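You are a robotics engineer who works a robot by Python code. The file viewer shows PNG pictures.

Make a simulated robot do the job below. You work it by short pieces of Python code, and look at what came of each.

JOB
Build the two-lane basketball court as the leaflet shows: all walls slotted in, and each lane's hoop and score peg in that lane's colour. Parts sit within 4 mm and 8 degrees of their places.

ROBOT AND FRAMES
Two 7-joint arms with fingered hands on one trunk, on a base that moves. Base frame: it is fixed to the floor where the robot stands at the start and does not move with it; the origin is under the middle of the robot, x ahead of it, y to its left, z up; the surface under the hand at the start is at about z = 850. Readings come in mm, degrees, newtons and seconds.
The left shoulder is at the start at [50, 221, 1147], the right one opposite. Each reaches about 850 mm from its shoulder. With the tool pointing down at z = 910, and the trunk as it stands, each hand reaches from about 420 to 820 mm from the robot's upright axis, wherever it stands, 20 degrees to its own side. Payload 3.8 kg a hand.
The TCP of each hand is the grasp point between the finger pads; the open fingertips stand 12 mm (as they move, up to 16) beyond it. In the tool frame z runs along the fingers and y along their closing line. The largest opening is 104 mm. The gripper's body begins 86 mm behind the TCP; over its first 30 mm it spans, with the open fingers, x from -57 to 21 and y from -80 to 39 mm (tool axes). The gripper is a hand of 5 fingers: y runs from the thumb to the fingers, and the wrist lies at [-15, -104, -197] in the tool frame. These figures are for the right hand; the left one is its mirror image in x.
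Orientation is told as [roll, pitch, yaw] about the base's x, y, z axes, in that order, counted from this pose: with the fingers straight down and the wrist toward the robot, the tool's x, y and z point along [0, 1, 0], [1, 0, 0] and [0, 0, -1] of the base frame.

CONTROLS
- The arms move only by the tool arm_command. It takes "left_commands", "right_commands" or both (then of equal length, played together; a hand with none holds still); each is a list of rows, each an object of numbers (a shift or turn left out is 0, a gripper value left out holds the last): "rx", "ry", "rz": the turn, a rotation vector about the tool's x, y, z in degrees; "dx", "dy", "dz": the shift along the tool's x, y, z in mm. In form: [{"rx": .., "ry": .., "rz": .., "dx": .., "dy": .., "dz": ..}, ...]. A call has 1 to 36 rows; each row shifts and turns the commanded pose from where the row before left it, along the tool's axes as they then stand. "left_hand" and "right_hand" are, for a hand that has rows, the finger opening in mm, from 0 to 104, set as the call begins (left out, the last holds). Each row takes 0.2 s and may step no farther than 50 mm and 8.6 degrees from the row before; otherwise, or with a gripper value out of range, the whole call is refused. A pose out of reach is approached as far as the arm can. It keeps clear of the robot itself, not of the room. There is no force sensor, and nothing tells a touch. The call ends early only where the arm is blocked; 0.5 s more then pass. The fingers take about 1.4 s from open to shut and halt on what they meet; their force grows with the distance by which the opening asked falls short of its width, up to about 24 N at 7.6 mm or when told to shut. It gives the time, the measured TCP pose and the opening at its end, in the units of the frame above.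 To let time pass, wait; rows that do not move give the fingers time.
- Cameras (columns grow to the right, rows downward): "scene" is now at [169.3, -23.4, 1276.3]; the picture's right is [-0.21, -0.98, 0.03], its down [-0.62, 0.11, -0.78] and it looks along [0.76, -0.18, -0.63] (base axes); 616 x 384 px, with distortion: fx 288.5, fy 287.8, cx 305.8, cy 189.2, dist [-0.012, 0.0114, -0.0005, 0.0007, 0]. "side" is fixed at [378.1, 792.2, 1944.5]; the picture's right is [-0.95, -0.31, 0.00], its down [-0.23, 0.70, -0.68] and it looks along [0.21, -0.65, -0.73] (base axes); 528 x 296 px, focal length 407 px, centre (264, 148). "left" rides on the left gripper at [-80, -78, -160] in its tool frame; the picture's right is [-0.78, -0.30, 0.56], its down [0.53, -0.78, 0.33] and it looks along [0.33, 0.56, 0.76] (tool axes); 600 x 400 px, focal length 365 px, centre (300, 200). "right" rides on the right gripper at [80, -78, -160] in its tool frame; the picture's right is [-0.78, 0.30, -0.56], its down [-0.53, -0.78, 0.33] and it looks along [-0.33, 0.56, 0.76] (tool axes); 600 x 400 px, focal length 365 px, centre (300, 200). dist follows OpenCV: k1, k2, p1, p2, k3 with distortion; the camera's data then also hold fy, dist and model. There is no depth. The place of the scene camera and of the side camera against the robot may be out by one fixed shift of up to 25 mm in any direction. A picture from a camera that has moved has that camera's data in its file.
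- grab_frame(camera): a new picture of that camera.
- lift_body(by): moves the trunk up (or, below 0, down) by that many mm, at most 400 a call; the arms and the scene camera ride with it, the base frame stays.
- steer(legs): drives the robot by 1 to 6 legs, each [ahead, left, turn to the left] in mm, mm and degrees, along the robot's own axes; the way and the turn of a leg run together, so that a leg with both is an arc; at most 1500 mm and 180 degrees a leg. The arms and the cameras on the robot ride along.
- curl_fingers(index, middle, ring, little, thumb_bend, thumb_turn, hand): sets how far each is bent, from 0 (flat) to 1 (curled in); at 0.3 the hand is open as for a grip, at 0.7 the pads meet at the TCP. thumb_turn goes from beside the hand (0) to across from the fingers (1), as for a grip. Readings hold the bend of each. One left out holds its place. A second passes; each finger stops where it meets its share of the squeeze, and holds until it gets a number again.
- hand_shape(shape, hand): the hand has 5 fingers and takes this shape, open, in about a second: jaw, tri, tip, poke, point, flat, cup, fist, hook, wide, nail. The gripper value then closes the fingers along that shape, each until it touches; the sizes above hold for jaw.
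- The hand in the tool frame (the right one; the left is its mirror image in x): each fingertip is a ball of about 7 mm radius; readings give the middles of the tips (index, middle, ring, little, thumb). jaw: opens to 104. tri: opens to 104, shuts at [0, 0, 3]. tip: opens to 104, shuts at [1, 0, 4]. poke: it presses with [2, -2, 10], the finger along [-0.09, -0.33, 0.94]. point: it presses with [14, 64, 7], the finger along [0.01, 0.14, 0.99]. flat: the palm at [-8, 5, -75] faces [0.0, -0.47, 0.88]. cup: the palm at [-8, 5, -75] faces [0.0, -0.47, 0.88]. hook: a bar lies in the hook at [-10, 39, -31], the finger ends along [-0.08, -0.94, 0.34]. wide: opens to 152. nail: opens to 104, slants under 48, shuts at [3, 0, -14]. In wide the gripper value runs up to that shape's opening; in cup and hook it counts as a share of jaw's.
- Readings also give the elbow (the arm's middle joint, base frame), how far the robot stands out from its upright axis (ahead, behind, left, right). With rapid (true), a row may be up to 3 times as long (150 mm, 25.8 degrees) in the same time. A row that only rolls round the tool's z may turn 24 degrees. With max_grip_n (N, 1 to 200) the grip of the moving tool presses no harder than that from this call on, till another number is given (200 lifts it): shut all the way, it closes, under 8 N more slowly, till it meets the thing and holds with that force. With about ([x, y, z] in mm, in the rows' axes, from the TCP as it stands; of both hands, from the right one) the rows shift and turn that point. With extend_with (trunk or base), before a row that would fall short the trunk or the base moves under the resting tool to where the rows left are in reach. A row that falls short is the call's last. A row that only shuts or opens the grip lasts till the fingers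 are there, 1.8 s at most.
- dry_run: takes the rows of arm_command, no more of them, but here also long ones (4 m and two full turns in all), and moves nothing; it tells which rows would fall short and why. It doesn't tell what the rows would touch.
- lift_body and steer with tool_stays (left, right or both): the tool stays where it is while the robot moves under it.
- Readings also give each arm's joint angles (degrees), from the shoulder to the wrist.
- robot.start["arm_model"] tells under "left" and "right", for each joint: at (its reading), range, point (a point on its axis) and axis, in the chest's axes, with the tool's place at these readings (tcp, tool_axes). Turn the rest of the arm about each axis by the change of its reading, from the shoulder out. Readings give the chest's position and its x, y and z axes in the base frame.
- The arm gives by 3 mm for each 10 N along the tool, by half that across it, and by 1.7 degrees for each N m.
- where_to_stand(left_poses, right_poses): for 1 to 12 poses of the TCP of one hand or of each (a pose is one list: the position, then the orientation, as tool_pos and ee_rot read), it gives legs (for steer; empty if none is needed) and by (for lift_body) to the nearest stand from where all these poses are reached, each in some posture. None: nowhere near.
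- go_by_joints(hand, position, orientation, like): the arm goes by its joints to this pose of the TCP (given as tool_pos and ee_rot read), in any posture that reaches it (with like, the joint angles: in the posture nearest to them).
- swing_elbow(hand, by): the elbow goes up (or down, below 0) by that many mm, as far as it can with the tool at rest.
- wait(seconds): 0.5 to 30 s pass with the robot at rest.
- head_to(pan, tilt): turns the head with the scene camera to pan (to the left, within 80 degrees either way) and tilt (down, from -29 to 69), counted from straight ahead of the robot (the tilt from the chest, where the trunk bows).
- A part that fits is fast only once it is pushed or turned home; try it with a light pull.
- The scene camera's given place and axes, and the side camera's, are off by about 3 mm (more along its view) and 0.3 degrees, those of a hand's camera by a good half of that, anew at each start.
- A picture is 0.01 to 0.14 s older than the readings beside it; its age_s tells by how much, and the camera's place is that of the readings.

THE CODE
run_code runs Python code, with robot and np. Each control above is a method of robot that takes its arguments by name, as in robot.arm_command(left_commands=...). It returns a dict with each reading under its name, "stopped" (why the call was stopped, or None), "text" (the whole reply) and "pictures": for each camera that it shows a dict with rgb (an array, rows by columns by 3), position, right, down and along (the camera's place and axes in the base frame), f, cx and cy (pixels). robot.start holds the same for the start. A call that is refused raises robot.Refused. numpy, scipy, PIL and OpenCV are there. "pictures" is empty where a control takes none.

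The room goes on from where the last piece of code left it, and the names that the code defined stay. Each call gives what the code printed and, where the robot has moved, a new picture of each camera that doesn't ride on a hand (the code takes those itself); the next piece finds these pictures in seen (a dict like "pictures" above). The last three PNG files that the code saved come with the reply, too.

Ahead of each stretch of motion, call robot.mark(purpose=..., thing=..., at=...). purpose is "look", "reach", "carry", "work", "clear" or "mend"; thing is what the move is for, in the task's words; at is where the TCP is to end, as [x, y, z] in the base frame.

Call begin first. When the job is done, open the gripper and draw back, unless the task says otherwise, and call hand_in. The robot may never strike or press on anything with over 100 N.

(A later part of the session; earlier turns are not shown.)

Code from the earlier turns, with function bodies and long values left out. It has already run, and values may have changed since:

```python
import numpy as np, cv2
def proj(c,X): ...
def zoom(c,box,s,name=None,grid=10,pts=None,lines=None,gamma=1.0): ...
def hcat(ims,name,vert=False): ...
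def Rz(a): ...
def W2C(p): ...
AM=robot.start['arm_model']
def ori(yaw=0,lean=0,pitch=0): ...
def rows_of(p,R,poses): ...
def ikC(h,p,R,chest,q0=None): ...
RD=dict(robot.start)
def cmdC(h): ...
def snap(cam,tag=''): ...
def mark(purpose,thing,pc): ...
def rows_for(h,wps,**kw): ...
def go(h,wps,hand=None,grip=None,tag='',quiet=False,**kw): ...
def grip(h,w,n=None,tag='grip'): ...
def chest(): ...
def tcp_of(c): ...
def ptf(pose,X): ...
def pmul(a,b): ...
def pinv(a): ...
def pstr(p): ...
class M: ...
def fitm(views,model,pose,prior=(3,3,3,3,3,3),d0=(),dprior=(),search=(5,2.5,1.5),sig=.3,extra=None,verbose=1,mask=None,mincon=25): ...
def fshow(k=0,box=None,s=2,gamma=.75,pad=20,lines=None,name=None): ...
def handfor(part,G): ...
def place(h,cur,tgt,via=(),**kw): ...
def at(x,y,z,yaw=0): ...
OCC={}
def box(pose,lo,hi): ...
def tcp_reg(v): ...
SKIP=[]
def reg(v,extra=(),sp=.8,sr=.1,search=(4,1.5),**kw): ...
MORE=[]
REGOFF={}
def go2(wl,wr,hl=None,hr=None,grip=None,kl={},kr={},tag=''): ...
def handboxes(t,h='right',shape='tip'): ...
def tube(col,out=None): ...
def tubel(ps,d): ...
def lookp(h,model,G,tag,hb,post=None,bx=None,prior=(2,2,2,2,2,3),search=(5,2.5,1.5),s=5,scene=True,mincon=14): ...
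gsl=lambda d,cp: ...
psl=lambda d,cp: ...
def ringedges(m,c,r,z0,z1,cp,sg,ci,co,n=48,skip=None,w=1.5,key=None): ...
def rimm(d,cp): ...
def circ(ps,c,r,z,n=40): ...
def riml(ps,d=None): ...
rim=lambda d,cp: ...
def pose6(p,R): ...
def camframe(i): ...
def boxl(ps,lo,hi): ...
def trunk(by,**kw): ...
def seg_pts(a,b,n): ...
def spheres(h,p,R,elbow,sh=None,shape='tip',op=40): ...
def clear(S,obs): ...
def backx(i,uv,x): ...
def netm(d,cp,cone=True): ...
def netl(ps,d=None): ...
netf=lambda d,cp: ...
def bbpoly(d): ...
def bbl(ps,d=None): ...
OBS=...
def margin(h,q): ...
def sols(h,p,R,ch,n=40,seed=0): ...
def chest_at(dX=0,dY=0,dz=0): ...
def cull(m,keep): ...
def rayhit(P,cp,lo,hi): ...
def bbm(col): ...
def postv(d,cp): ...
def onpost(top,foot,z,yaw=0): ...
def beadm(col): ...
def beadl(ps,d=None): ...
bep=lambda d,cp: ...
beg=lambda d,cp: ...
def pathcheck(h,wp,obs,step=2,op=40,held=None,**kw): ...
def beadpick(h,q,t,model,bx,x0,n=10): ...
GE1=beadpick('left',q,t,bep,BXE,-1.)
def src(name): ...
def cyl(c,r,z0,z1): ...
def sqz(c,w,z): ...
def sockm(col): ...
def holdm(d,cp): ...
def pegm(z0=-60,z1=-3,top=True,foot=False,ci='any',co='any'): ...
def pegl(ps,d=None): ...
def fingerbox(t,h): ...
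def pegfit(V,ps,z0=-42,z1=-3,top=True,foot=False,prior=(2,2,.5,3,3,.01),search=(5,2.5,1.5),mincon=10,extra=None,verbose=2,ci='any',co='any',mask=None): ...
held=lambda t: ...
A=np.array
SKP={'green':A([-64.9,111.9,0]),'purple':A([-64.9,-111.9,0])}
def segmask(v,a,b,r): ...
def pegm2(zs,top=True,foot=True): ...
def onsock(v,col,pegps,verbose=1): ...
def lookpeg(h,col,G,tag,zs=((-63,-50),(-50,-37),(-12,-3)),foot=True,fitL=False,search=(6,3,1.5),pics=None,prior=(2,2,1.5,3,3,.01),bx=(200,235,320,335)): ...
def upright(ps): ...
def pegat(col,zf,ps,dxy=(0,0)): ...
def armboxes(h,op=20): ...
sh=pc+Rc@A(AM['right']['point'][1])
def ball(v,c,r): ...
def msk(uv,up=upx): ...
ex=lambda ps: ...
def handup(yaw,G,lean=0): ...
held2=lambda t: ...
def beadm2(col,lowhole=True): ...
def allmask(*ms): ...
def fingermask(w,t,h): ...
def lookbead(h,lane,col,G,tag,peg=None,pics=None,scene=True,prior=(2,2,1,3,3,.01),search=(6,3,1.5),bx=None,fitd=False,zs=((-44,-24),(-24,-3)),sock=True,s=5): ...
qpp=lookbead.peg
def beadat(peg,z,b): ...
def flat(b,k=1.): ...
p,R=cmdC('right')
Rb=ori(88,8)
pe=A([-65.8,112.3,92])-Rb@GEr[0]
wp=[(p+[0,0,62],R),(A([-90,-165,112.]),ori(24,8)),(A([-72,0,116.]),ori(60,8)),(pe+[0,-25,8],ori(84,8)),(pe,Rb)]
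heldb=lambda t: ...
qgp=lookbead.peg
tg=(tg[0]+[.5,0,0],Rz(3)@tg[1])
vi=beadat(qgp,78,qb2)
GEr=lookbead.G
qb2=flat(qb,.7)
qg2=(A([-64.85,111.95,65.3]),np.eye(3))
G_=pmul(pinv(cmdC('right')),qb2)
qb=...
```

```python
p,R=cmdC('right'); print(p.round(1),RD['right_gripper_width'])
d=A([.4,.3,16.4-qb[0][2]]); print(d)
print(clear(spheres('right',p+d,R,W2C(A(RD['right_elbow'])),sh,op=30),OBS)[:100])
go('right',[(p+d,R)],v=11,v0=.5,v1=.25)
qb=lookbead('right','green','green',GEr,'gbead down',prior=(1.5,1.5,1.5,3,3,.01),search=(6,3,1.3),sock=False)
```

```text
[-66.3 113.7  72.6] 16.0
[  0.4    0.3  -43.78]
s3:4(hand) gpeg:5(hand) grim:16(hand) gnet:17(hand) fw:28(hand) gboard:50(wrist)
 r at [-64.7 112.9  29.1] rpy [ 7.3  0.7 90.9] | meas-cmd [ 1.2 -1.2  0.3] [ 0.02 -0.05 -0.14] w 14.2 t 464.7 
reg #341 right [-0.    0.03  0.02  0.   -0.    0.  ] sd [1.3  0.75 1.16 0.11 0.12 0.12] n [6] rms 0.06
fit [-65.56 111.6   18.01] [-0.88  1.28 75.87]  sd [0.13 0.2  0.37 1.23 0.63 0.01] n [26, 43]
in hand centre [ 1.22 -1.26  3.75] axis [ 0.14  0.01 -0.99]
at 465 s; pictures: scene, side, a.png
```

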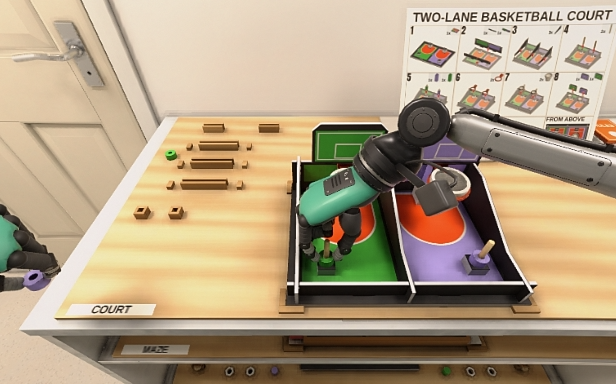

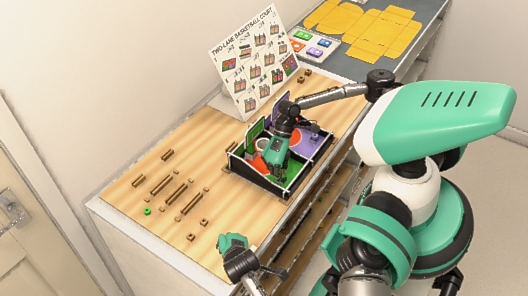

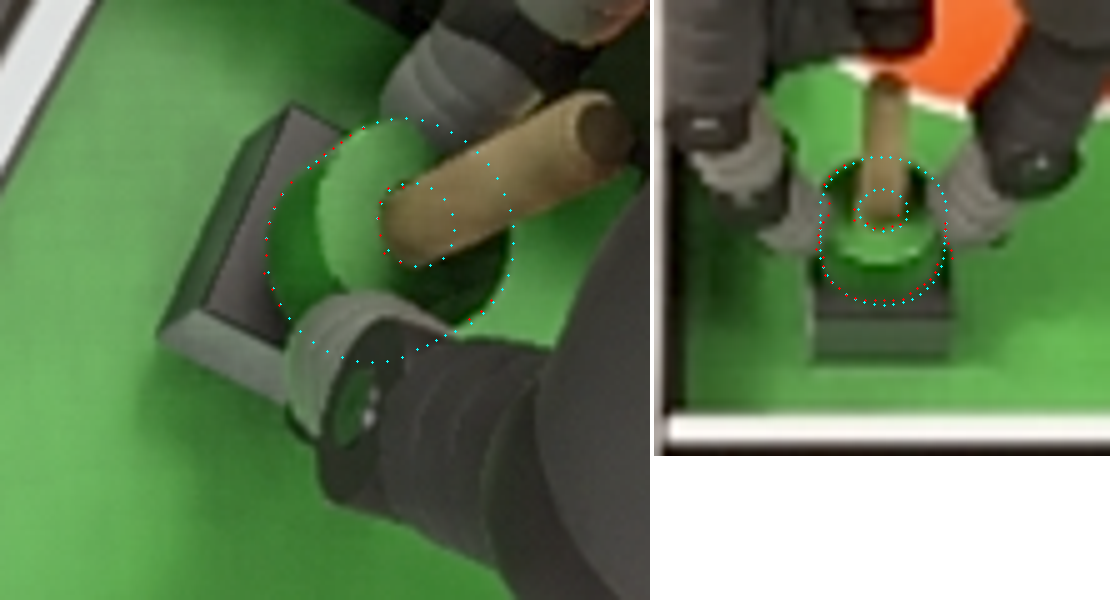

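```python
OBS['gpeg']=[box(qg2,(-4,-4,-50),(4,4,0)),box(at(-64.9,111.9,16),(-9,-9,0),(9,9,14))]; OCC['gbead1']=(341,[box(at(-64.9,111.9,16),(-11,-11,0),(11,11,14))])
def fakecam(h,ps):
    sx=1 if h=='right' else -1; R_=ps[1]
    return dict(position=ptf(ps,(80*sx,-78,-160)),right=R_@[-.78,.30*sx,-.56*sx],down=R_@[-.53*sx,-.78,.33],along=R_@[-.33*sx,.56,.76],f=365,cx=300,cy=200)
for P,yw in(((-90,-280,115),55),((-90,-280,115),70),((-90,-290,130),80)):
    c=fakecam('right',(A(P,float),ori(yw,0))); q_,e_,pts=ikC('right',A(P,float),ori(yw,0),chest(),[100.3,93.1,-93.1,128.4,96.6,-53.0,-12.2])
    print(P,yw,proj(c,[(-65,-112,70),(-65,112,70)]).round(0).tolist(),np.round(q_),round(e_,1))
pl,Rl=cmdC('left'); print(pl,pstr(GE1),ptf(GE1,(0,0,8.6)),(Rl@GE1[1])[:,2])
vl=snap('left','lbead parked'); tl=tcp_of(vl); MORE[:]=[]
gl=fitm([vl],beadm2('purple'),pmul(tl,GE1),prior=(2,2,1,3,3,.01),search=(6,3,1.5),mincon=12,mask=fingermask(vl,tl,'left')); GEl=pmul(pinv(tl),gl); print(ptf(GEl,(0,0,8.6)).round(2),GEl[1][:,2].round(3),RD['left_gripper_width'])
a=fshow(0,box=(250,215,390,345),s=5)
s=snap('scene','far bead'); ws=reg(s,sp=1.0,sr=.15,search=(6,3,1.5),verbose=False); u=proj(ws,[(225,450,-3)])[0]
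b=zoom(ws,(u[0]-30,u[1]-30,u[0]+50,u[1]+40),8,None,0,lines=beadl(at(225,450,-9.5))); hcat([a,b],'a.png')
```

```text
(-90, -280, 115) 55 [[245.0, 62.0], [207.0, -138.0]] [100. 104. -86. 106. 121. -74. -55.] 0.0
(-90, -280, 115) 70 [[293.0, 85.0], [297.0, -76.0]] [ 99.  98. -85. 100. 125. -82. -69.] 0.0
(-90, -290, 130) 80 [[312.0, 105.0], [338.0, -29.0]] [ 99.  94. -83.  93. 127. -91. -78.] 0.0
[-124.85  468.     75.13] [-3.65  0.73 12.81] [165.05 -14.77  41.49] [-0.6   0.47  4.78] [-0.    0.03  1.  ]
fit [-120.06  469.2    60.87] [  1.75   2.2  -11.35]  sd [0.88 0.14 0.67 0.88 0.91 0.01] n [41]
[1.37 2.02 6.85] [ 0.35  0.04 -0.94] 19.2
at 465 s; pictures: a.png
```

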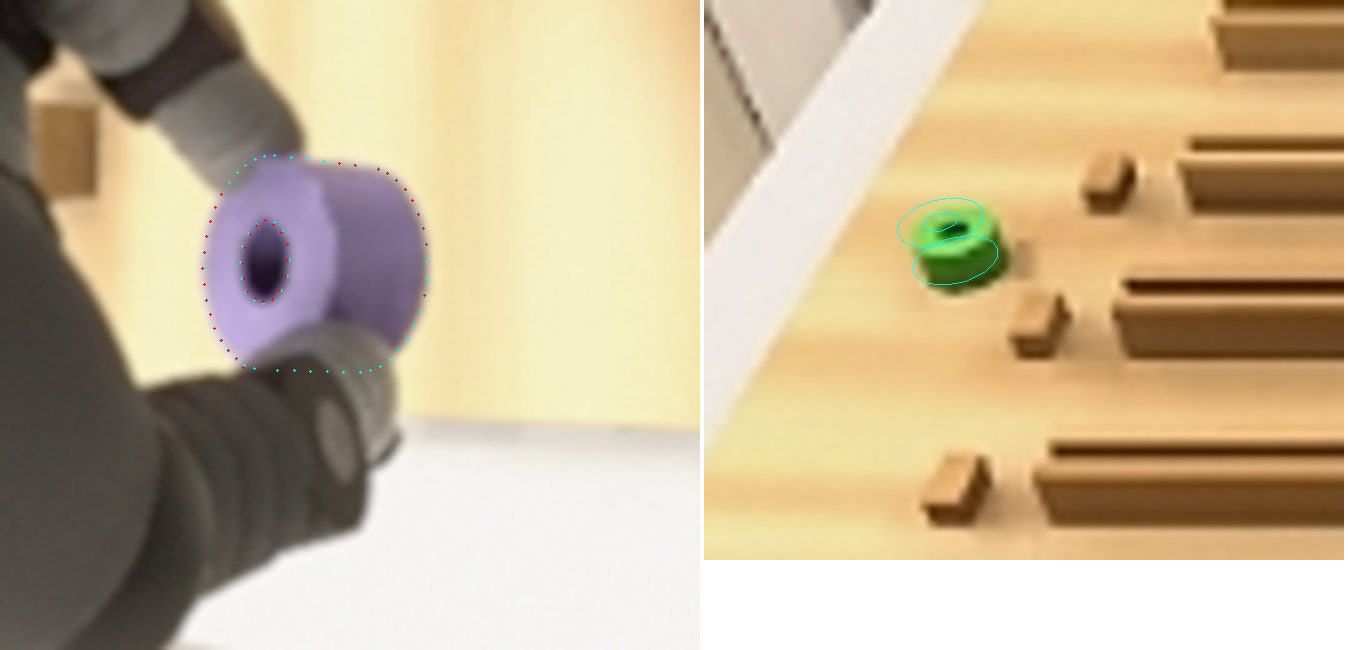

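```python
GEl=(A([-.3,.3,4.6])-8.6*GE1[1][:,2],GE1[1])
for pt in(0,20,-20):
    c=fakecam('right',(A((-90,-290,115.)),ori(58,0,pt))); print(pt,c['position'].round(0),proj(c,[(-65,-112,70),(-65,112,70)]).round(0).tolist())
pc,Rc=chest(); shl=pc+Rc@A(AM['left']['point'][1]); shr=pc+Rc@A(AM['right']['point'][1])
def rayclear(S,a,b):
    a=A(a,float); d=A(b,float)-a; out=[]
    for n,c,r in S:
        k=np.clip((c-a)@d/(d@d),0.08,1); out.append((np.linalg.norm(c-a-k*d)-r,n))
    return round(min(out)[0]),min(out)[1]
for yw in(-50,-62,-75,-90):
    Rb=ori(yw,20); P=A([-64.9,-111.9,30])-Rb@GEl[0]; q_,e_,pts=ikC('left',P,Rb,chest(),[85,55,-85,90,95,-50,10]); S=spheres('left',P,Rb,pts[3],shl,op=30)
    S2=spheres('left',P+[0,0,38],Rb,pts[3]+[0,0,20],shl,op=20)
    print(yw,np.round(q_),round(e_,1),pts[3].round(0),clear(S,OBS)[:70],'ray',rayclear(S2,(-65,-112,72),ws['position']))
```

```text
0 [-199. -314.  275.] [[254.0, 55.0], [226.0, -133.0]]
20 [-168. -263.  292.] [[296.0, -3.0], [292.0, -308.0]]
-20 [-226. -356.  239.] [[215.0, 110.0], [173.0, -21.0]]
-50 [ 95. -17. -95.  82.  47. -76.  49.] 0.0 [-155.  261.  259.] ppeg:4(hand) s1:11(hand) fw:18(hand) prim:22(hand) pnet:24(hand) s2:82 ray (-4, 'hand')
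-62 [ 94. -12. -94.  85.  48. -69.  37.] 0.0 [-147.  284.  252.] ppeg:5(hand) s1:10(hand) fw:21(hand) prim:23(hand) pnet:25(hand) s2:76 ray (-10, 'hand')
-75 [ 92.  -8. -92.  88.  52. -61.  23.] 0.0 [-142.  305.  245.] ppeg:5(hand) s1:10(hand) prim:26(hand) fw:26(hand) pnet:29(hand) s2:72 ray (-11, 'hand')
-90 [ 91.  -4. -90.  87.  61. -53.   2.] 0.0 [-139.  322.  239.] ppeg:5(hand) s1:12(hand) fw:30(hand) prim:31(hand) pnet:35(hand) s2:68 ray (-1, 'hand')
at 465 s; pictures: none, as the robot has not moved
```

```python
p,R=cmdC('right'); pl,Rl=cmdC('left')
RP=(A([-90,-285,115.]),ori(58,0,-10))
wr=[(p+[0,0,66],R),(A([-70,50,114.]),ori(82,6)),(A([-80,-120,118.]),ori(66,2,-4)),RP]
Rb=ori(-70,20); pe=A([-64.9,-111.3,81])-Rb@GEl[0]
wl_=[(pl+[8,-50,30],Rl),(A([-95,250,122.]),ori(-64,20)),(A([-75,0,118.]),ori(-68,20)),(pe+[0,25,10],Rb),(pe,Rb)]
kr=dict(v=44,v0=.22,acc=.25); kl=dict(v=40,v0=.1,acc=.14)
rr,pr=rows_for('right',wr,**kr); rl,pl_=rows_for('left',wl_,**kl); print(len(rr),len(rl))
qr=RD['right_joint angles']; ql=RD['left_joint angles']
for k in range(max(len(rr),len(rl))):
    a=pr[min(k,len(pr)-1)]; b=pl_[min(k,len(pl_)-1)]
    qr,_,P1=ikC('right',a[0],a[1],chest(),qr); ql,e_,P2=ikC('left',b[0],b[1],chest(),ql)
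    S1=spheres('right',a[0],a[1],P1[3],shr,op=28); S2=spheres('left',b[0],b[1],P2[3],shl,op=20)+[('bead',ptf(pmul(b,GEl),(0,0,7)),13)]
    dm=min(np.linalg.norm(c1-c2)-r1-r2 for _,c1,r1 in S1 for _,c2,r2 in S2)
    if k%2==0 or k==len(rl)-1: print(a[0].round(0),b[0].round(0),'arms',round(dm),'R',clear(S1,OBS)[:30],'L',clear(S2,OBS)[:30],np.round(ql[:4]))
n=max(len(rr),len(rl)); Z=[dict(dx=0.)]
print(robot.dry_run(left_commands=rl+Z*(n-len(rl)),right_commands=rr+Z*(n-len(rr)))['text'][:300])
FB=A([221,446,-9.5])
chain=wl_+[(pe-[0,0,51],Rb),(pe+[0,0,15],Rb),(A([-70,120,120.]),ori(-50,12)),(A([60,330,110.]),ori(-10,8)),(FB+[0,0,45],ori(20,8)),(FB+[0,0,12],ori(20,8)),(FB+[0,0,60],ori(20,8)),(A([30,300,115.]),ori(-30,8)),(A([-65,112,100.]),ori(-90,8)),(A([-65,112,42.]),ori(-90,8)),(A([-65,112,100.]),ori(-90,8)),(A([-100,330,120.]),ori(-60,8))]
print(robot.dry_run(left_commands=rows_of(pl,Rl,chain))['text'][:600])
```

```text
14 21
[-66. 114.  38.] [-124.  465.   77.] arms 257 R gpeg:3(hand) s3:9(hand) grim:1 L fw:261(hand) s3:270(hand) gpeg [104. 115. -96. 141.]
[-66. 108.  88.] [-121.  444.   90.] arms 241 R gpeg:14(hand) gnet:29(hand) gr L fw:246(hand) s3:255(hand) gpeg [101. 111. -91. 141.]
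[-71.  29. 114.] [-115.  401.  106.] arms 275 R gnet:51(hand) grim:57(hand) gb L fw:213(hand) s3:222(hand) gpeg [110. 101. -96. 141.]
[-76. -57. 117.] [-106.  333.  114.] arms 293 R ppeg:50(hand) pnet:56(hand) pr L fw:158(hand) s3:167(hand) gpeg [ 118.   85. -102.  141.]
[ -81. -143.  118.] [-96. 254. 121.] arms 302 R ppeg:43(hand) prim:67(hand) pn L fw:105(hand) s3:110(hand) gpeg [114.  66. -97. 141.]
[ -86. -227.  116.] [-89. 175. 121.] arms 253 R s1:86(hand) fw:89(hand) ppeg:9 L gpeg:60(hand) s3:72(bead) fw:7 [103.  49. -87. 138.]
[ -89. -276.  115.] [-83.  96. 120.] arms 198 R fw:117(hand) s1:120(hand) ppeg L gpeg:38(bead) grim:67(hand) gn [103.  31. -88. 128.]
[ -90. -285.  115.] [-76.  17. 118.] arms 157 R fw:123(hand) s1:127(hand) ppeg L s2:65(bead) grim:66(bead) gnet [103.  15. -88. 115.]
[ -90. -285.  115.] [-70. -48. 110.] arms 141 R fw:123(hand) s1:127(hand) ppeg L ppeg:51(hand) prim:53(bead) pn [102.   3. -89. 102.]
[ -90. -285.  115.] [-67. -91. 101.] arms 104 R fw:123(hand) s1:127(hand) ppeg L ppeg:21(bead) prim:48(bead) pn [101.  -5. -90.  93.]
[ -90. -285.  115.] [ -66. -111.   94.] arms 83 R fw:123(hand) s1:127(hand) ppeg L ppeg:9(bead) prim:48(bead) s1: [101.  -9. -90.  88.]
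left hand would fall short: row 4, 5, 6, 7, 8, 9, 10, 11, 12 (row 4: joint 4 at its end (1 is at the shoulder); short by 22.0 mm and 0.0 degrees; the last pose is in reach with the trunk moved by 50.0 mm; with extend_with the robot looks for a place from which the rows are in reach)
left fingertips 
left hand would fall short: row 1, 2, 3, 4, 5, 6, 7, 8, 9, 10, 11, 12, 13, 14, 15, 16, 17 (row 1: joint 4 at its end (1 is at the shoulder); short by 30.0 mm and 0.0 degrees; another posture of the arm reaches the last pose; with extend_with the robot looks for a place from which the rows are in reach)
left fingertips at the last pose, as now bent (base frame): [[618.0, 171.0, 988.0], [613.0, 188.0, 1051.0], [628.0, 194.0, 1060.0], [638.0, 198.0, 1067.0], [610.0, 201.0, 989.0]]
at 465 s; pictures: scene, side
```

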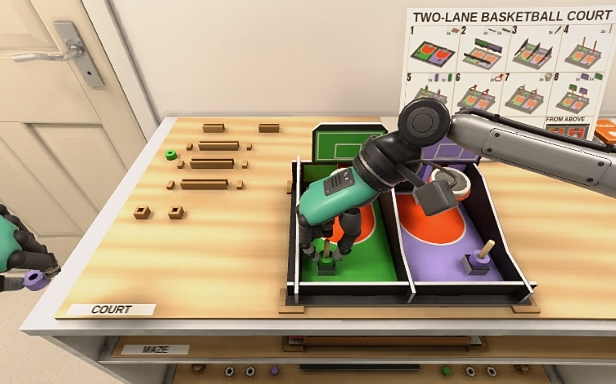

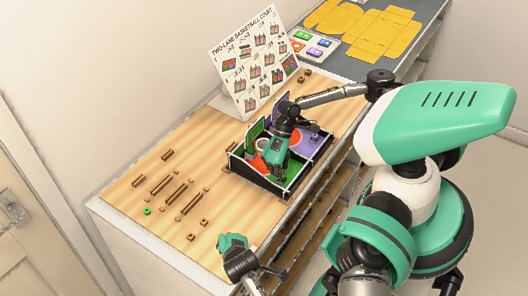

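```python
wl_=[(pl+[70,-45,28],Rl),(A([-22,300,118.]),ori(-62,20)),(A([-52,150,122.]),ori(-65,20)),(A([-68,0,118.]),ori(-68,20)),(pe+[0,25,10],Rb),(pe,Rb)]
kl=dict(v=42,v0=.15,acc=.2,blend=50)
def check2(wl_,wr,kl,kr,step=2,GL=None):
    rr,pr=rows_for('right',wr,**kr); rl,pl_=rows_for('left',wl_,**kl); print(len(rr),len(rl))
    qr=RD['right_joint angles']; ql=RD['left_joint angles']
    for k in range(max(len(rr),len(rl))):
        a=pr[min(k,len(pr)-1)]; b=pl_[min(k,len(pl_)-1)]
        qr,_,P1=ikC('right',a[0],a[1],chest(),qr); ql,e_,P2=ikC('left',b[0],b[1],chest(),ql)
        S1=spheres('right',a[0],a[1],P1[3],shr,op=28); S2=spheres('left',b[0],b[1],P2[3],shl,op=20)+([('bead',ptf(pmul(b,GL),(0,0,7)),13)] if GL else [])
        dm=min(np.linalg.norm(c1-c2)-r1-r2 for _,c1,r1 in S1 for _,c2,r2 in S2)
        if k%step==0 or k==len(rl)-1: print(a[0].round(0),b[0].round(0),'arms',round(dm),'R',clear(S1,OBS)[:30],'L',clear(S2,OBS)[:30],np.round(ql[:4]))
    n=max(len(rr),len(rl)); Z=[dict(dx=0.)]
    tx=robot.dry_run(left_commands=rl+Z*(n-len(rl)),right_commands=rr+Z*(n-len(rr)))['text']; print(tx[:250]); return tx.startswith('every')
ok=check2(wl_,wr,kl,kr,GL=GEl)
chain=wl_+[(pe-[0,0,51],Rb),(pe+[0,0,15],Rb),(A([-60,120,120.]),ori(-50,12)),(A([60,330,110.]),ori(-10,8)),(FB+[0,0,45],ori(20,8)),(FB+[0,0,12],ori(20,8)),(FB+[0,0,60],ori(20,8)),(A([30,300,115.]),ori(-30,8)),(A([-65,112,100.]),ori(-90,8)),(A([-65,112,42.]),ori(-90,8)),(A([-65,112,100.]),ori(-90,8)),(A([-40,330,120.]),ori(-60,8))]
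print(robot.dry_run(left_commands=rows_of(pl,Rl,chain))['text'][:400])
```

```text
14 20
[-66. 114.  38.] [-120.  465.   77.] arms 257 R gpeg:3(hand) s3:9(hand) grim:1 L fw:261(hand) s3:270(hand) gpeg [103. 115. -96. 141.]
[-66. 108.  88.] [-92. 447.  88.] arms 238 R gpeg:14(hand) gnet:29(hand) gr L fw:248(hand) s3:257(hand) gpeg [ 90. 107. -83. 139.]
[-71.  29. 114.] [-50. 397. 105.] arms 266 R gnet:51(hand) grim:57(hand) gb L s3:212(hand) fw:217(hand) gboa [ 90.  92. -78. 135.]
[-76. -57. 117.] [-29. 321. 115.] arms 279 R ppeg:50(hand) pnet:56(hand) pr L s3:143(hand) gboard:164(hand)  [ 91.  75. -77. 133.]
[ -81. -143.  118.] [-34. 242. 120.] arms 289 R ppeg:43(hand) prim:67(hand) pn L s3:83(hand) grim:103(hand) gne [ 92.  60. -77. 133.]
[ -86. -227.  116.] [-49. 164. 121.] arms 267 R s1:86(hand) fw:89(hand) ppeg:9 L grim:50(hand) gnet:53(hand) gp [ 94.  44. -79. 130.]
[ -89. -276.  115.] [-59.  85. 120.] arms 207 R fw:117(hand) s1:120(hand) ppeg L gpeg:41(bead) grim:46(bead) gn [ 95.  28. -81. 123.]
[ -90. -285.  115.] [-66.   6. 117.] arms 161 R fw:123(hand) s1:127(hand) ppeg L s2:59(bead) prim:62(hand) grim [ 96.  13. -83. 112.]
[ -90. -285.  115.] [-67. -65. 107.] arms 129 R fw:123(hand) s1:127(hand) ppeg L ppeg:38(hand) prim:49(bead) pn [ 96.  -1. -85.  98.]
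[ -90. -285.  115.] [ -66. -104.   97.] arms 91 R fw:123(hand) s1:127(hand) ppeg L ppeg:13(bead) prim:48(bead) pn [ 96.  -8. -86.  89.]
[ -90. -285.  115.] [ -66. -111.   94.] arms 83 R fw:123(hand) s1:127(hand) ppeg L ppeg:9(bead) prim:48(bead) s1: [ 96.  -9. -87.  88.]
every row is in reach
left fingertips at the last pose, as now bent (base frame): [[531.0, -264.0, 962.0], [516.0, -247.0, 1024.0], [529.0, -244.0, 1036.0], [539.0, -242.0, 1045.0], [528.0, -233.0, 964.0]]
right fingertips at the last pose, as now be
left hand would fall short: row 4, 5, 6, 7, 8, 9 (row 4: the arm would meet the other arm; short by 103.0 mm and 3.0 degrees; another posture of the arm reaches the last pose; with extend_with the robot looks for a place from which the rows are in reach)
left fingertips at the last pose, as now bent (base frame): [[676.0, 155.0, 987.0], [671.0, 172.0, 1051.0], [686.0, 178.0, 1060.0], [696.0, 182.0
at 465 s; pictures: scene, side
```

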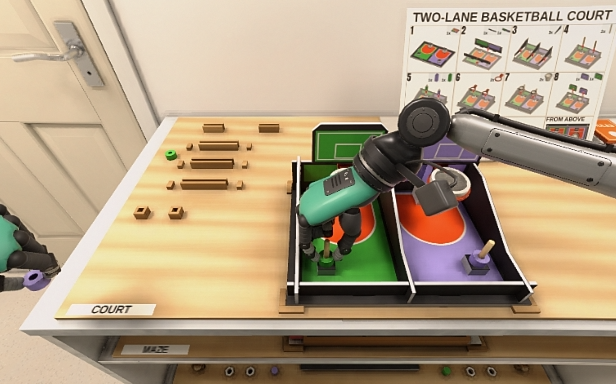

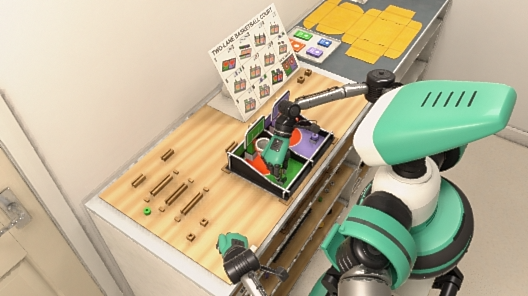

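```python
if ok:
    mark('clear','green bead',p+[0,0,66]); grip('right',29)
    mark('carry','purple bead',pe); go2(wl_,wr,kl=kl,kr=kr)
    print(RD['left_joint angles'],RD['right_joint angles'])
    v=snap('left','pbead2 over peg'); vr=snap('right','pbead2 over peg'); s=snap('scene','pbead2 over peg'); u=proj(s,[(-65,-112,60)])[0]; ur=proj(vr,[(-65,-112,60)])[0]
    hcat([zoom(v,(250,210,420,370),3.5,None,0),zoom(vr,(ur[0]-50,ur[1]-55,ur[0]+50,ur[1]+55),5,None,0),zoom(s,(u[0]-40,u[1]-55,u[0]+45,u[1]+45),5,None,0)],'a.png')
```

```text
grip r at [-64.6 113.   28.7] rpy [ 7.3  0.7 90.8] | meas-cmd [ 1.3 -1.  -0.1] [ 0.02 -0.05 -0.24] w 30.7 t 466.4 
   tips [[0.1, 22.4, 4.3], [-8.5, -2.8, -48.4], [-24.5, -7.5, -56.2], [-36.1, -8.3, -63.5], [0.2, -22.3, 3.3]] [0.58, 0.94, 0.96, 0.98, 0.59, 1.0]
 l at [ -65.2 -111.9   94. ] rpy [ 20.   -0.1 -70. ] | meas-cmd [ 1.  -0.7 -0. ] [-0.09 -0.03 -0.04] w 20.0 t 471.0 
 r at [ -87.9 -287.6  113.8] rpy [  0.1 -10.   58. ] | meas-cmd [ 2.1 -2.6 -1.2] [ 0.05  0.08 -0.03] w 30.7 t 471.0 
[104.6, -9.2, -92.9, 87.8, 60.9, -62.3, 29.9] [84.6, 105.7, -76.4, 101.2, 137.2, -69.6, -70.2]
at 471 s; pictures: scene, side, a.png
```

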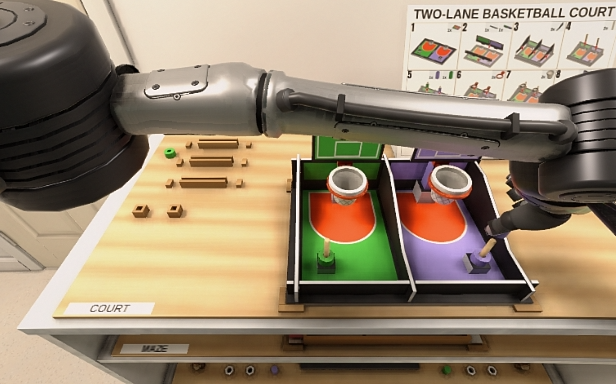

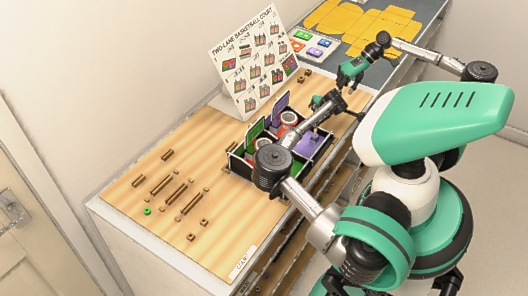

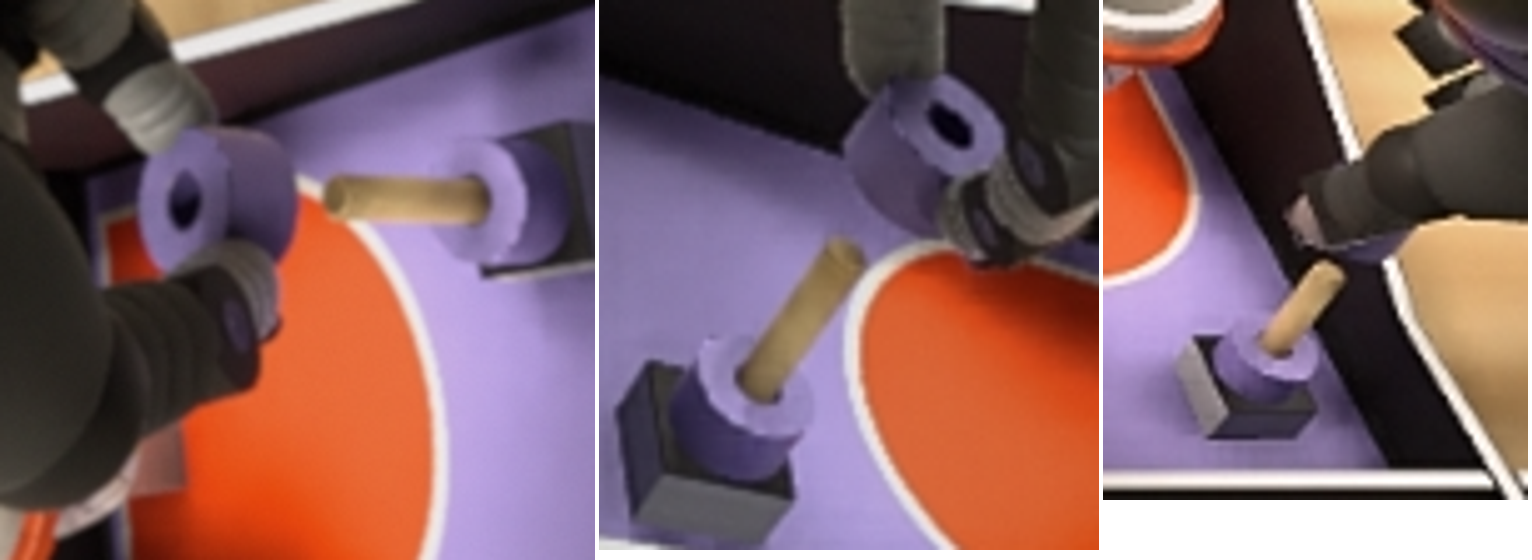

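```python
def pegm3(zs,top=True):
    def pm(d,cp):
        m=pegm2(zs,False,False)((),cp); m2=M(); m2.add(m.p,m.t,m.i,'peg','any',1.25)
        if top:
            az=np.degrees(np.arctan2(cp[1],cp[0])); m2.arc((0,0,0),3.4,az+100,az+260,9,1,'peg','any',1.1)
        m2.done(); m2.fixed=True; return m2
    return pm
def lookbead2(lane,col,G,tag,peg,pics=None,aux=('right',),prior=(2,2,1,3,3,.01),search=(6,3,1.5),fitpeg=True,zs=((-32,-18),(-18,-3)),beadviews=None):
    h='left'; P=pics or [snap(c,tag) for c in (h,)+tuple(aux)]; lookbead2.pics=P
    t=tcp_of(P[0]); t=(t[0]+REGOFF[h][:3],t[1]); g=pmul(t,G); tr=cmdC('right')
    MORE[:]=[box(g,(-10,-10,0),(10,10,14))]+handboxes(t,h)+handboxes(tr,'right')
    V=[reg(v,sp=1.3 if v['cam']!='scene' else 1.,sr=.12,search=(6,3,1.5)) for v in P]
    t=tcp_reg(V[0]); g=pmul(t,G); tp=A(RD[h+'_fingertips'])
    MORE[:]=[box(g,(-9,-9,0),(9,9,13)),box(t,tp[4]-[6,20,25],tp[4]+6),box(t,tp[0]-[6,6,25],tp[0]+[6,16,6])]
    SKIP[:]=['sock','ppeg','gpeg','pbead1','gbead1']
    if fitpeg:
        ex=lambda ps:(ptf(ps,(0,0,-57))-SKP[lane])[:2]/.2
        peg=fitm(V,pegm3(zs),peg,prior=(2,2,.1,2,2,.01),search=(4,2,1.3),mincon=12,extra=ex,verbose=2)
    lookbead2.peg=peg; lines=pegl(peg)[:2]+[[ptf(peg,(0,0,0)),ptf(peg,(0,0,-35))]]
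    MORE[:]=[box(t,tp[4]-[5.5,20,25],tp[4]+5.5),box(t,tp[0]-[5,4,25],tp[0]+[5,16,5])]
    def bm(d,cp):
        m=beadm2(col)(d,cp); m.fixed=True; return m
    q_=fitm(V if beadviews is None else [V[i] for i in beadviews],bm,g,prior=prior,search=search,mincon=12,verbose=1); SKIP[:]=[]
    lookbead2.G=pmul(pinv(t),q_); lookbead2.v=V
    print('centre',ptf(q_,(0,0,6.6)).round(2),'in hand',ptf(lookbead2.G,(0,0,8.6)).round(2),'axis',lookbead2.G[1][:,2].round(3))
    ims=[]
    for k,v in enumerate(fitm.last[0]):
        u=proj(v,[ptf(q_,(0,0,-8))])[0]; r=30*v['f']/np.linalg.norm(q_[0]-v['position']); ims.append(fshow(k,box=(u[0]-r,u[1]-r,u[0]+r,u[1]+r),s=300/r,lines=lines))
    hcat(ims,'a.png'); return q_
qb=lookbead2('purple','purple',GEl,'',qpp,pics=[v,vr,s],beadviews=(0,1))
```

```text
reg #345 left [ 3.04  0.84  0.06  0.03 -0.01  0.04] sd [0.94 0.63 0.88 0.12 0.11 0.1 ] n [42] rms 0.05
reg #346 right [ 1.86  0.12  0.07 -0.03 -0.03 -0.01] sd [1.08 0.94 1.01 0.1  0.13 0.11] n [26] rms 0.06
reg #347 scene [ 2.58  2.76 -0.12 -0.01 -0.    0.04] sd [0.88 0.85 0.6  0.09 0.1  0.08] n [167] rms 0.14
fit [ -64.63 -111.94   64.67] [0.78 0.24 0.01]  sd [0.13 0.14 0.15 0.45 0.26 0.01] n [37, 37, 37]
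  #345 0:28/0.4 1:9/1.0
  #346 0:28/0.2 1:9/0.0
  #347 0:28/0.0 1:9/-0.2
fit [ -63.   -110.37   81.9 ] [  0.47   1.96 -19.83]  sd [0.14 0.16 0.11 0.92 0.72 0.01] n [29, 26]
centre [ -62.8  -110.49   88.5 ] in hand [-0.2   0.4   2.86] axis [ 0.36  0.03 -0.93]
at 471 s; pictures: a.png
```

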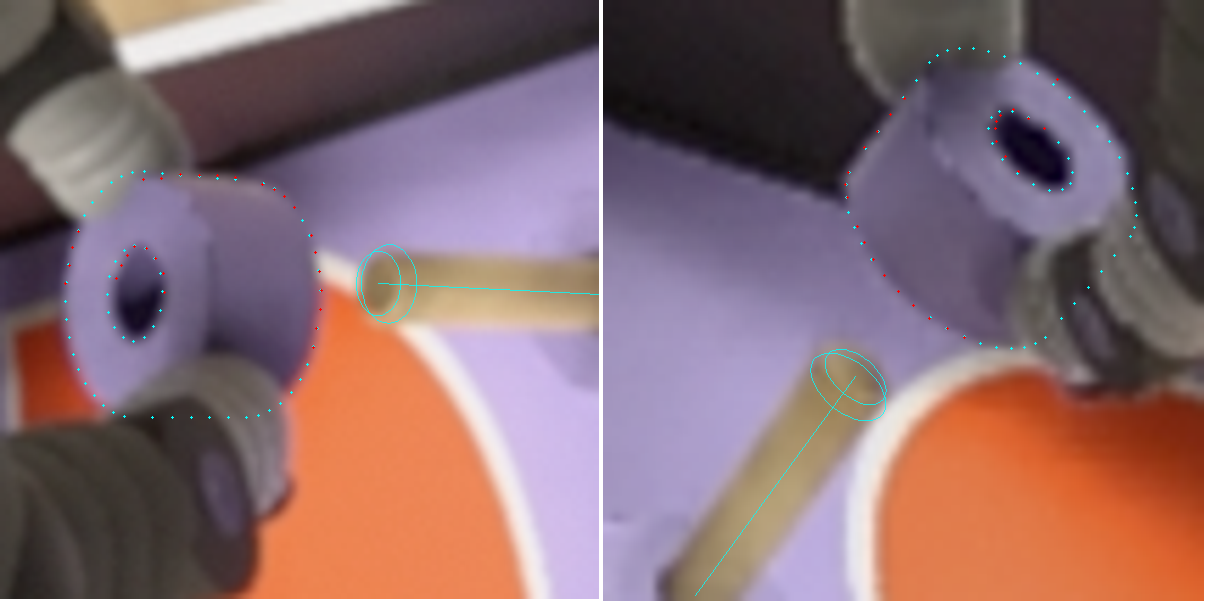

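```python
def onpeg(v,peg,zs,top=True,prior=1.):
    ps=fitm([v],pegm3(zs,top),peg,prior=(prior,)*3+(.01,)*3,search=(4,2,1.3),mincon=12,verbose=0); d=ps[0]-peg[0]
    o=dict(v); o['position']=v['position']-d; print('  peg off',v['cam'],d.round(2),'n',len(fitm.last[3][0][0])); return o
def beadrel(V,col,G,peg,zs=((-32,-18),(-18,-3)),top=True,prior=(2,2,1,2,2,.01),search=(5,2.5,1.3),anch=None):
    h='left'; t=tcp_reg(V[0]); g=pmul(t,G); tp=A(RD[h+'_fingertips'])
    MORE[:]=[box(g,(-9,-9,0),(9,9,13)),box(t,tp[4]-[6,20,25],tp[4]+6),box(t,tp[0]-[6,6,25],tp[0]+[6,16,6])]; SKIP[:]=['sock','ppeg','gpeg','pbead1','gbead1']
    V=[onpeg(v,peg,zs,top) if anch is None or anch[k] else v for k,v in enumerate(V)]; t=tcp_reg(V[0]); g=pmul(t,G)
    MORE[:]=[box(t,tp[4]-[5.5,20,25],tp[4]+5.5),box(t,tp[0]-[4,3,25],tp[0]+[4,16,4])]
    def bm(d,cp):
        m=beadm2(col)(d,cp); m.fixed=True; return m
    q_=fitm(V,bm,g,prior=prior,search=search,mincon=10,verbose=1); SKIP[:]=[]
    beadrel.G=pmul(pinv(t),q_); beadrel.V=V; lines=pegl(peg)[:2]+[[ptf(peg,(0,0,0)),ptf(peg,(0,0,-35))]]
    print('centre',ptf(q_,(0,0,6.6)).round(2),'in hand',ptf(beadrel.G,(0,0,8.6)).round(2),'axis',beadrel.G[1][:,2].round(3))
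    ims=[]
    for k,v in enumerate(V):
        u=proj(v,[ptf(q_,(0,0,-8))])[0]; r=30*v['f']/np.linalg.norm(q_[0]-v['position']); ims.append(fshow(k,box=(u[0]-r,u[1]-r,u[0]+r,u[1]+r),s=(300 if len(V)<3 else 230)/r,lines=lines))
    hcat(ims,'a.png'); return q_
qpp=lookbead2.peg
qb=beadrel(lookbead2.v[:2],'purple',lookbead2.G,qpp)
```

```text
peg off left [ 8.63 -1.54 -9.49] n 36
  peg off right [ 0.16  0.15 -0.12] n 37
fit [ -71.4  -108.94   91.23] [  0.28   1.19 -19.84]  sd [0.39 0.18 0.31 0.78 0.69 0.01] n [32, 1]
centre [ -71.28 -109.02   97.83] in hand [-0.16  0.49  3.04] axis [ 0.35  0.02 -0.94]
at 471 s; pictures: a.png
```

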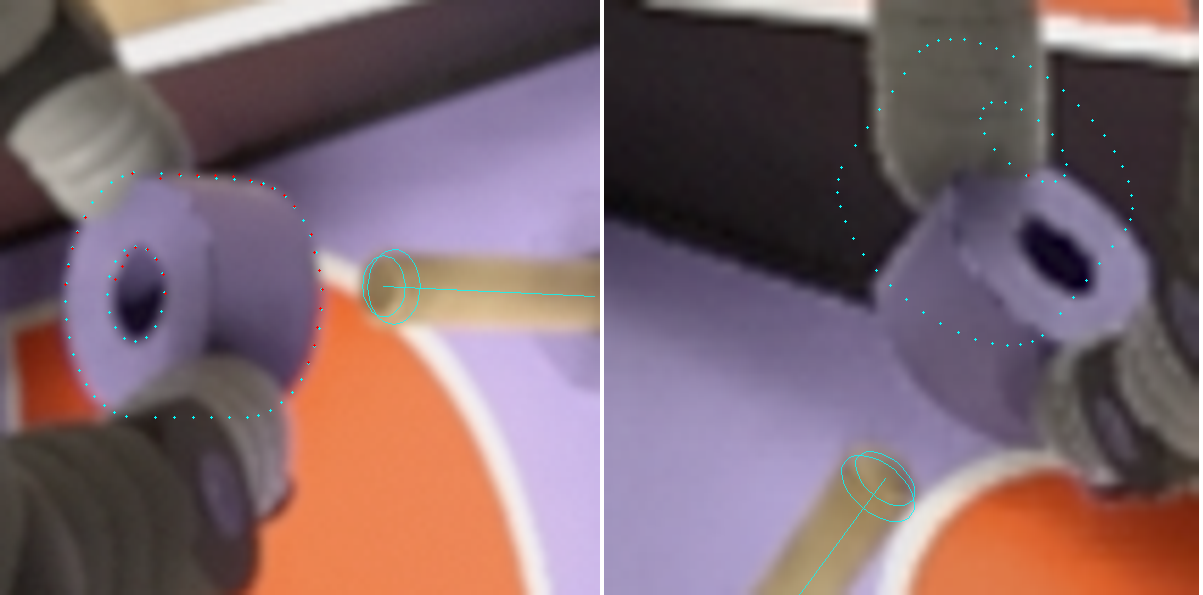

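```python
def onpeg(v,peg,zs,top=True,prior=1.):
    u=peg[0]-v['position']; u/=np.linalg.norm(u)
    ps=fitm([v],pegm3(zs,top),peg,prior=(prior,)*3+(.01,)*3,search=(4,2,1.3),mincon=12,verbose=0,extra=lambda ps:np.full(40,(ps[0]-peg[0])@u/.02)); d=ps[0]-peg[0]; d-=u*(d@u)
    o=dict(v); o['position']=v['position']-d; print('  peg off',v['cam'],d.round(2),'n',len(fitm.last[3][0][0])); return o
qb=beadrel(lookbead2.v[:2],'purple',lookbead2.G,qpp)
```

```text
peg off left [-0.39  0.36 -0.45] n 36
  peg off right [ 0.05 -0.01  0.02] n 37
fit [ -62.6  -110.63   82.31] [  1.33   1.64 -19.8 ]  sd [0.18 0.13 0.12 0.8  0.6  0.01] n [30, 31]
centre [ -62.47 -110.83   88.9 ] in hand [-0.28  0.38  2.88] axis [ 0.35  0.04 -0.94]
at 471 s; pictures: a.png
```

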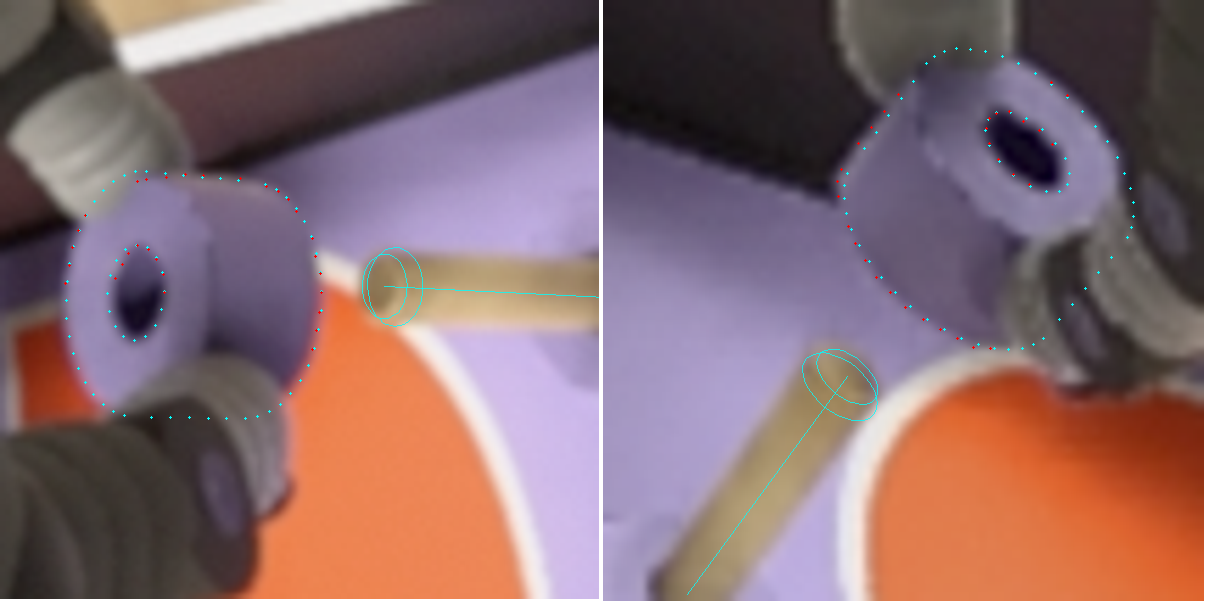

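```python
GEl=beadrel.G
qb2=flat(qb,.6)
place('left',qb2,beadat(qpp,68.3,qb2),v=9,via=[beadat(qpp,75,qb2)],blend=5)
def views2(tag,cams=('left','right')):
    P=[snap(c,tag) for c in cams]; t=tcp_of(P[0]); MORE[:]=[box(pmul(t,GEl),(-10,-10,0),(10,10,14))]+handboxes(t,'left')+handboxes(cmdC('right'),'right')
    return [reg(v,sp=1.3 if v['cam']!='scene' else 1.,sr=.12,search=(6,3,1.5)) for v in P]
V=views2('pbead2 at peg')
qb=beadrel(V,'purple',GEl,qpp,zs=((-33,-22),(-22,-8)),top=False,prior=(1.5,1.5,.7,1,1,.01))
```

```text
l at [ -69.2 -114.    79.4] rpy [ 20.   -0.1 -70. ] | meas-cmd [-0.8 -1.6 -0.6] [-0.15  0.16 -0.04] w 20.0 t 472.3 
reg #348 left [ 0.28  0.47  0.2   0.01 -0.    0.06] sd [1.04 0.63 1.01 0.12 0.11 0.12] n [25] rms 0.07
reg #349 right [ 1.63  0.04  0.12 -0.02 -0.04 -0.01] sd [1.15 0.99 1.01 0.1  0.14 0.11] n [18] rms 0.05
  peg off left [ 0.46 -0.09  0.52] n 21
  peg off right [0.06 0.13 0.19] n 24
fit [ -65.39 -112.26   67.1 ] [  0.41   0.88 -19.83]  sd [0.2  0.13 0.15 0.78 0.63 0.01] n [32, 30]
centre [ -65.31 -112.34   73.7 ] in hand [0.33 0.83 3.91] axis [ 0.35  0.02 -0.94]
at 472 s; pictures: scene, side, a.png
```

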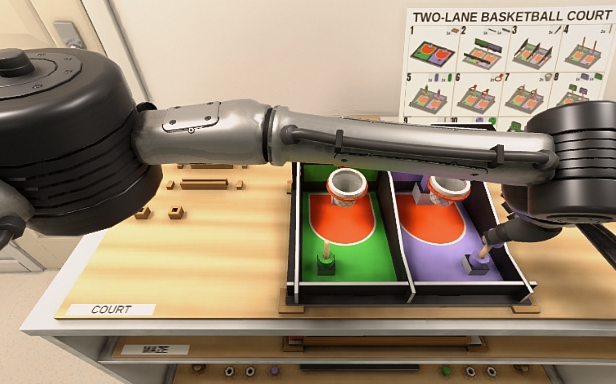

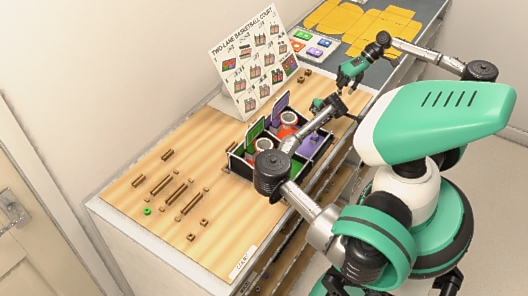

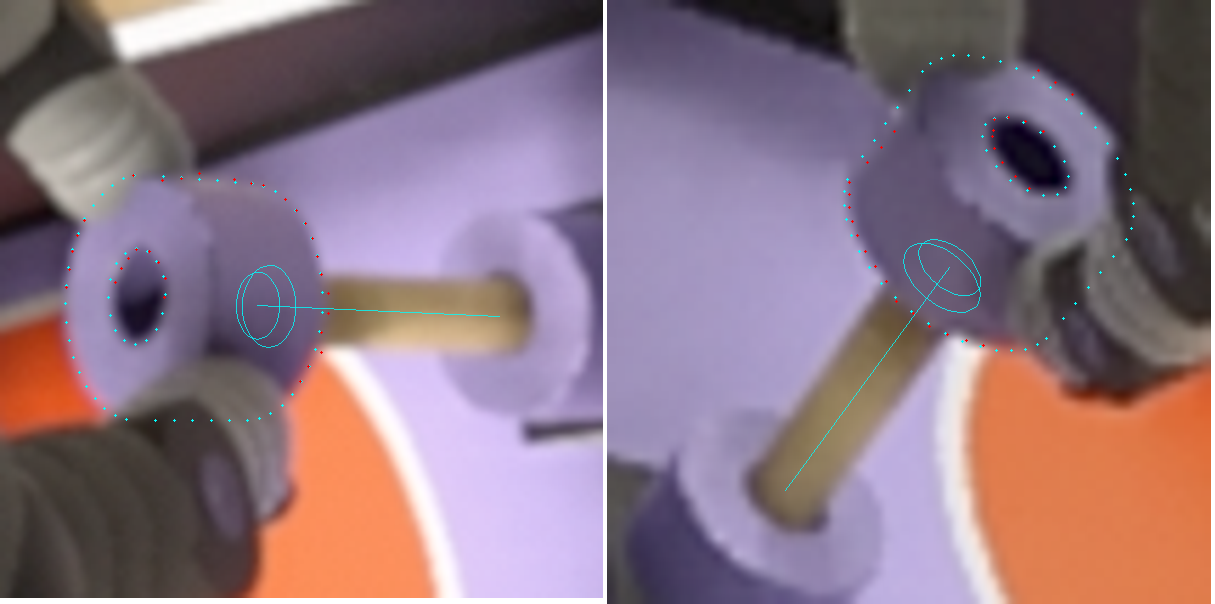

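```python
GEl=beadrel.G
qb2=flat(qb,.5); qp2=(qpp[0]+[0,.25,0],qpp[1])
G_=pmul(pinv(cmdC('left')),qb2); mark('work','purple bead',handfor(beadat(qp2,30,qb2),G_)[0])
place('left',qb2,beadat(qp2,59.5,qb2),via=[beadat(qp2,66.4,qb2)],v=3,blend=.4,v0=.35,v1=.6)
V=views2('pbead2 on peg')
qb=beadrel(V,'purple',GEl,qpp,zs=((-33,-24),(-24,-15)),top=False,prior=(1.5,1.5,1.5,3,3,.01))
```

```text
l at [ -69.  -111.4   71.5] rpy [ 20.7   0.3 -70. ] | meas-cmd [-1.3  0.5 -0.9] [ 0.04 -0.26 -0.04] w 20.0 t 473.7 
reg #350 left [ 0.    0.58 -0.17  0.02  0.02  0.06] sd [1.3  0.73 1.29 0.12 0.12 0.14] n [15] rms 0.08
reg #351 right [ 1.65  0.06  0.08 -0.02 -0.04 -0.01] sd [1.18 1.03 1.02 0.1  0.14 0.11] n [14] rms 0.05
  peg off left [0.31 0.46 0.27] n 13
  peg off right [-0.14  0.21  0.14] n 16
fit [ -64.76 -110.53   59.08] [  1.34  -0.24 -19.84]  sd [0.21 0.13 0.18 0.96 0.86 0.01] n [31, 26]
centre [ -64.84 -110.66   65.68] in hand [1.11 0.75 4.81] axis [ 0.33  0.01 -0.94]
at 474 s; pictures: scene, side, a.png
```

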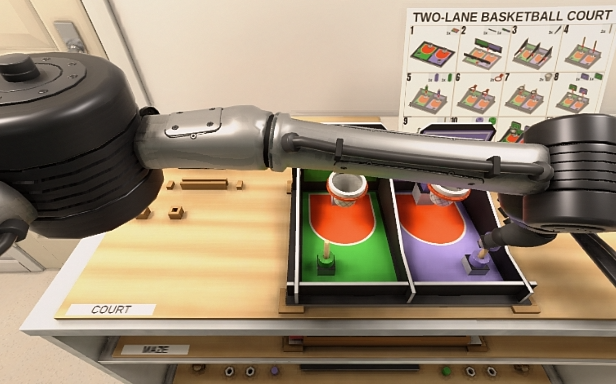

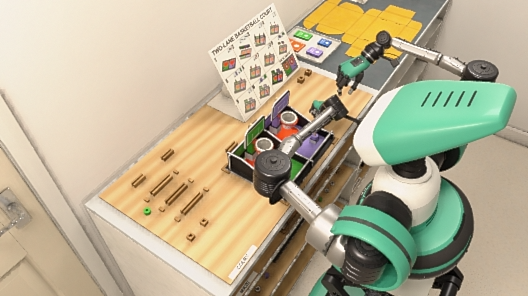

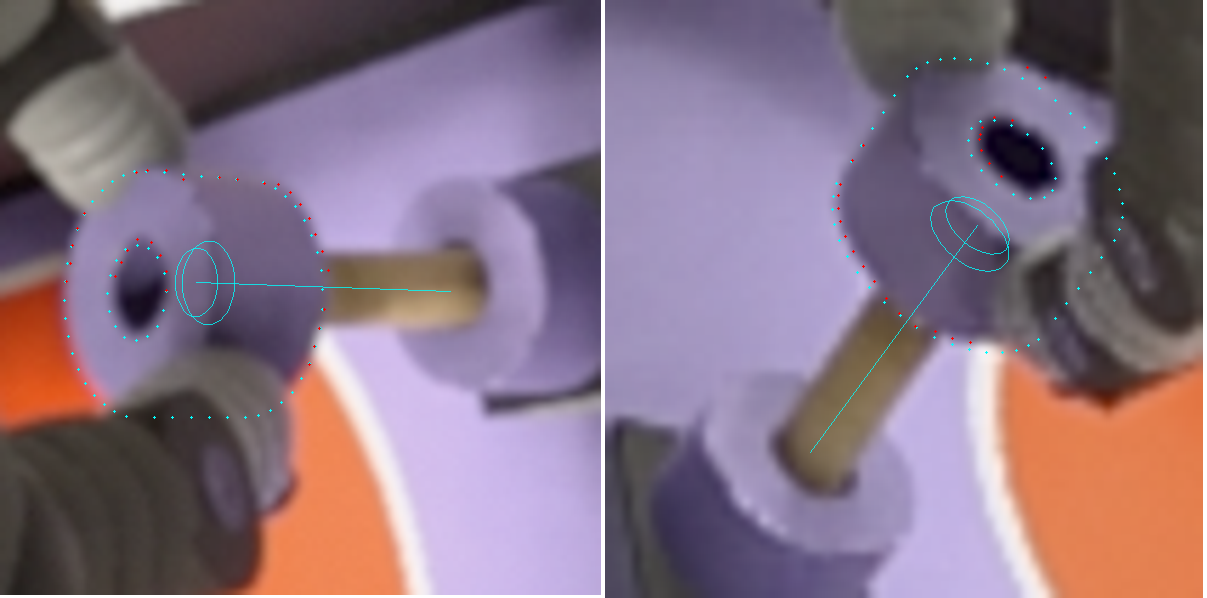

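```python
p,R=cmdC('left'); d=A([0,-.9,30.5-qb[0][2]]); print(d)
go('left',[(p+d,R)],v=9,v0=.5,v1=.25)
v=snap('left','pbead2 down'); vr=snap('right','pbead2 down'); ur=proj(vr,[(-65,-112,40)])[0]
hcat([zoom(v,(250,210,420,370),4,None,0,gamma=.8),zoom(vr,(ur[0]-50,ur[1]-55,ur[0]+50,ur[1]+55),6,None,0,gamma=.8)],'a.png')
```

```text
[  0.    -0.9  -28.58]
 l at [ -68.8 -113.2   44.3] rpy [ 20.5   0.2 -69.9] | meas-cmd [-1.1 -0.4  0.5] [-0.13 -0.1   0.06] w 20.0 t 475.9
at 476 s; pictures: scene, side, a.png
```

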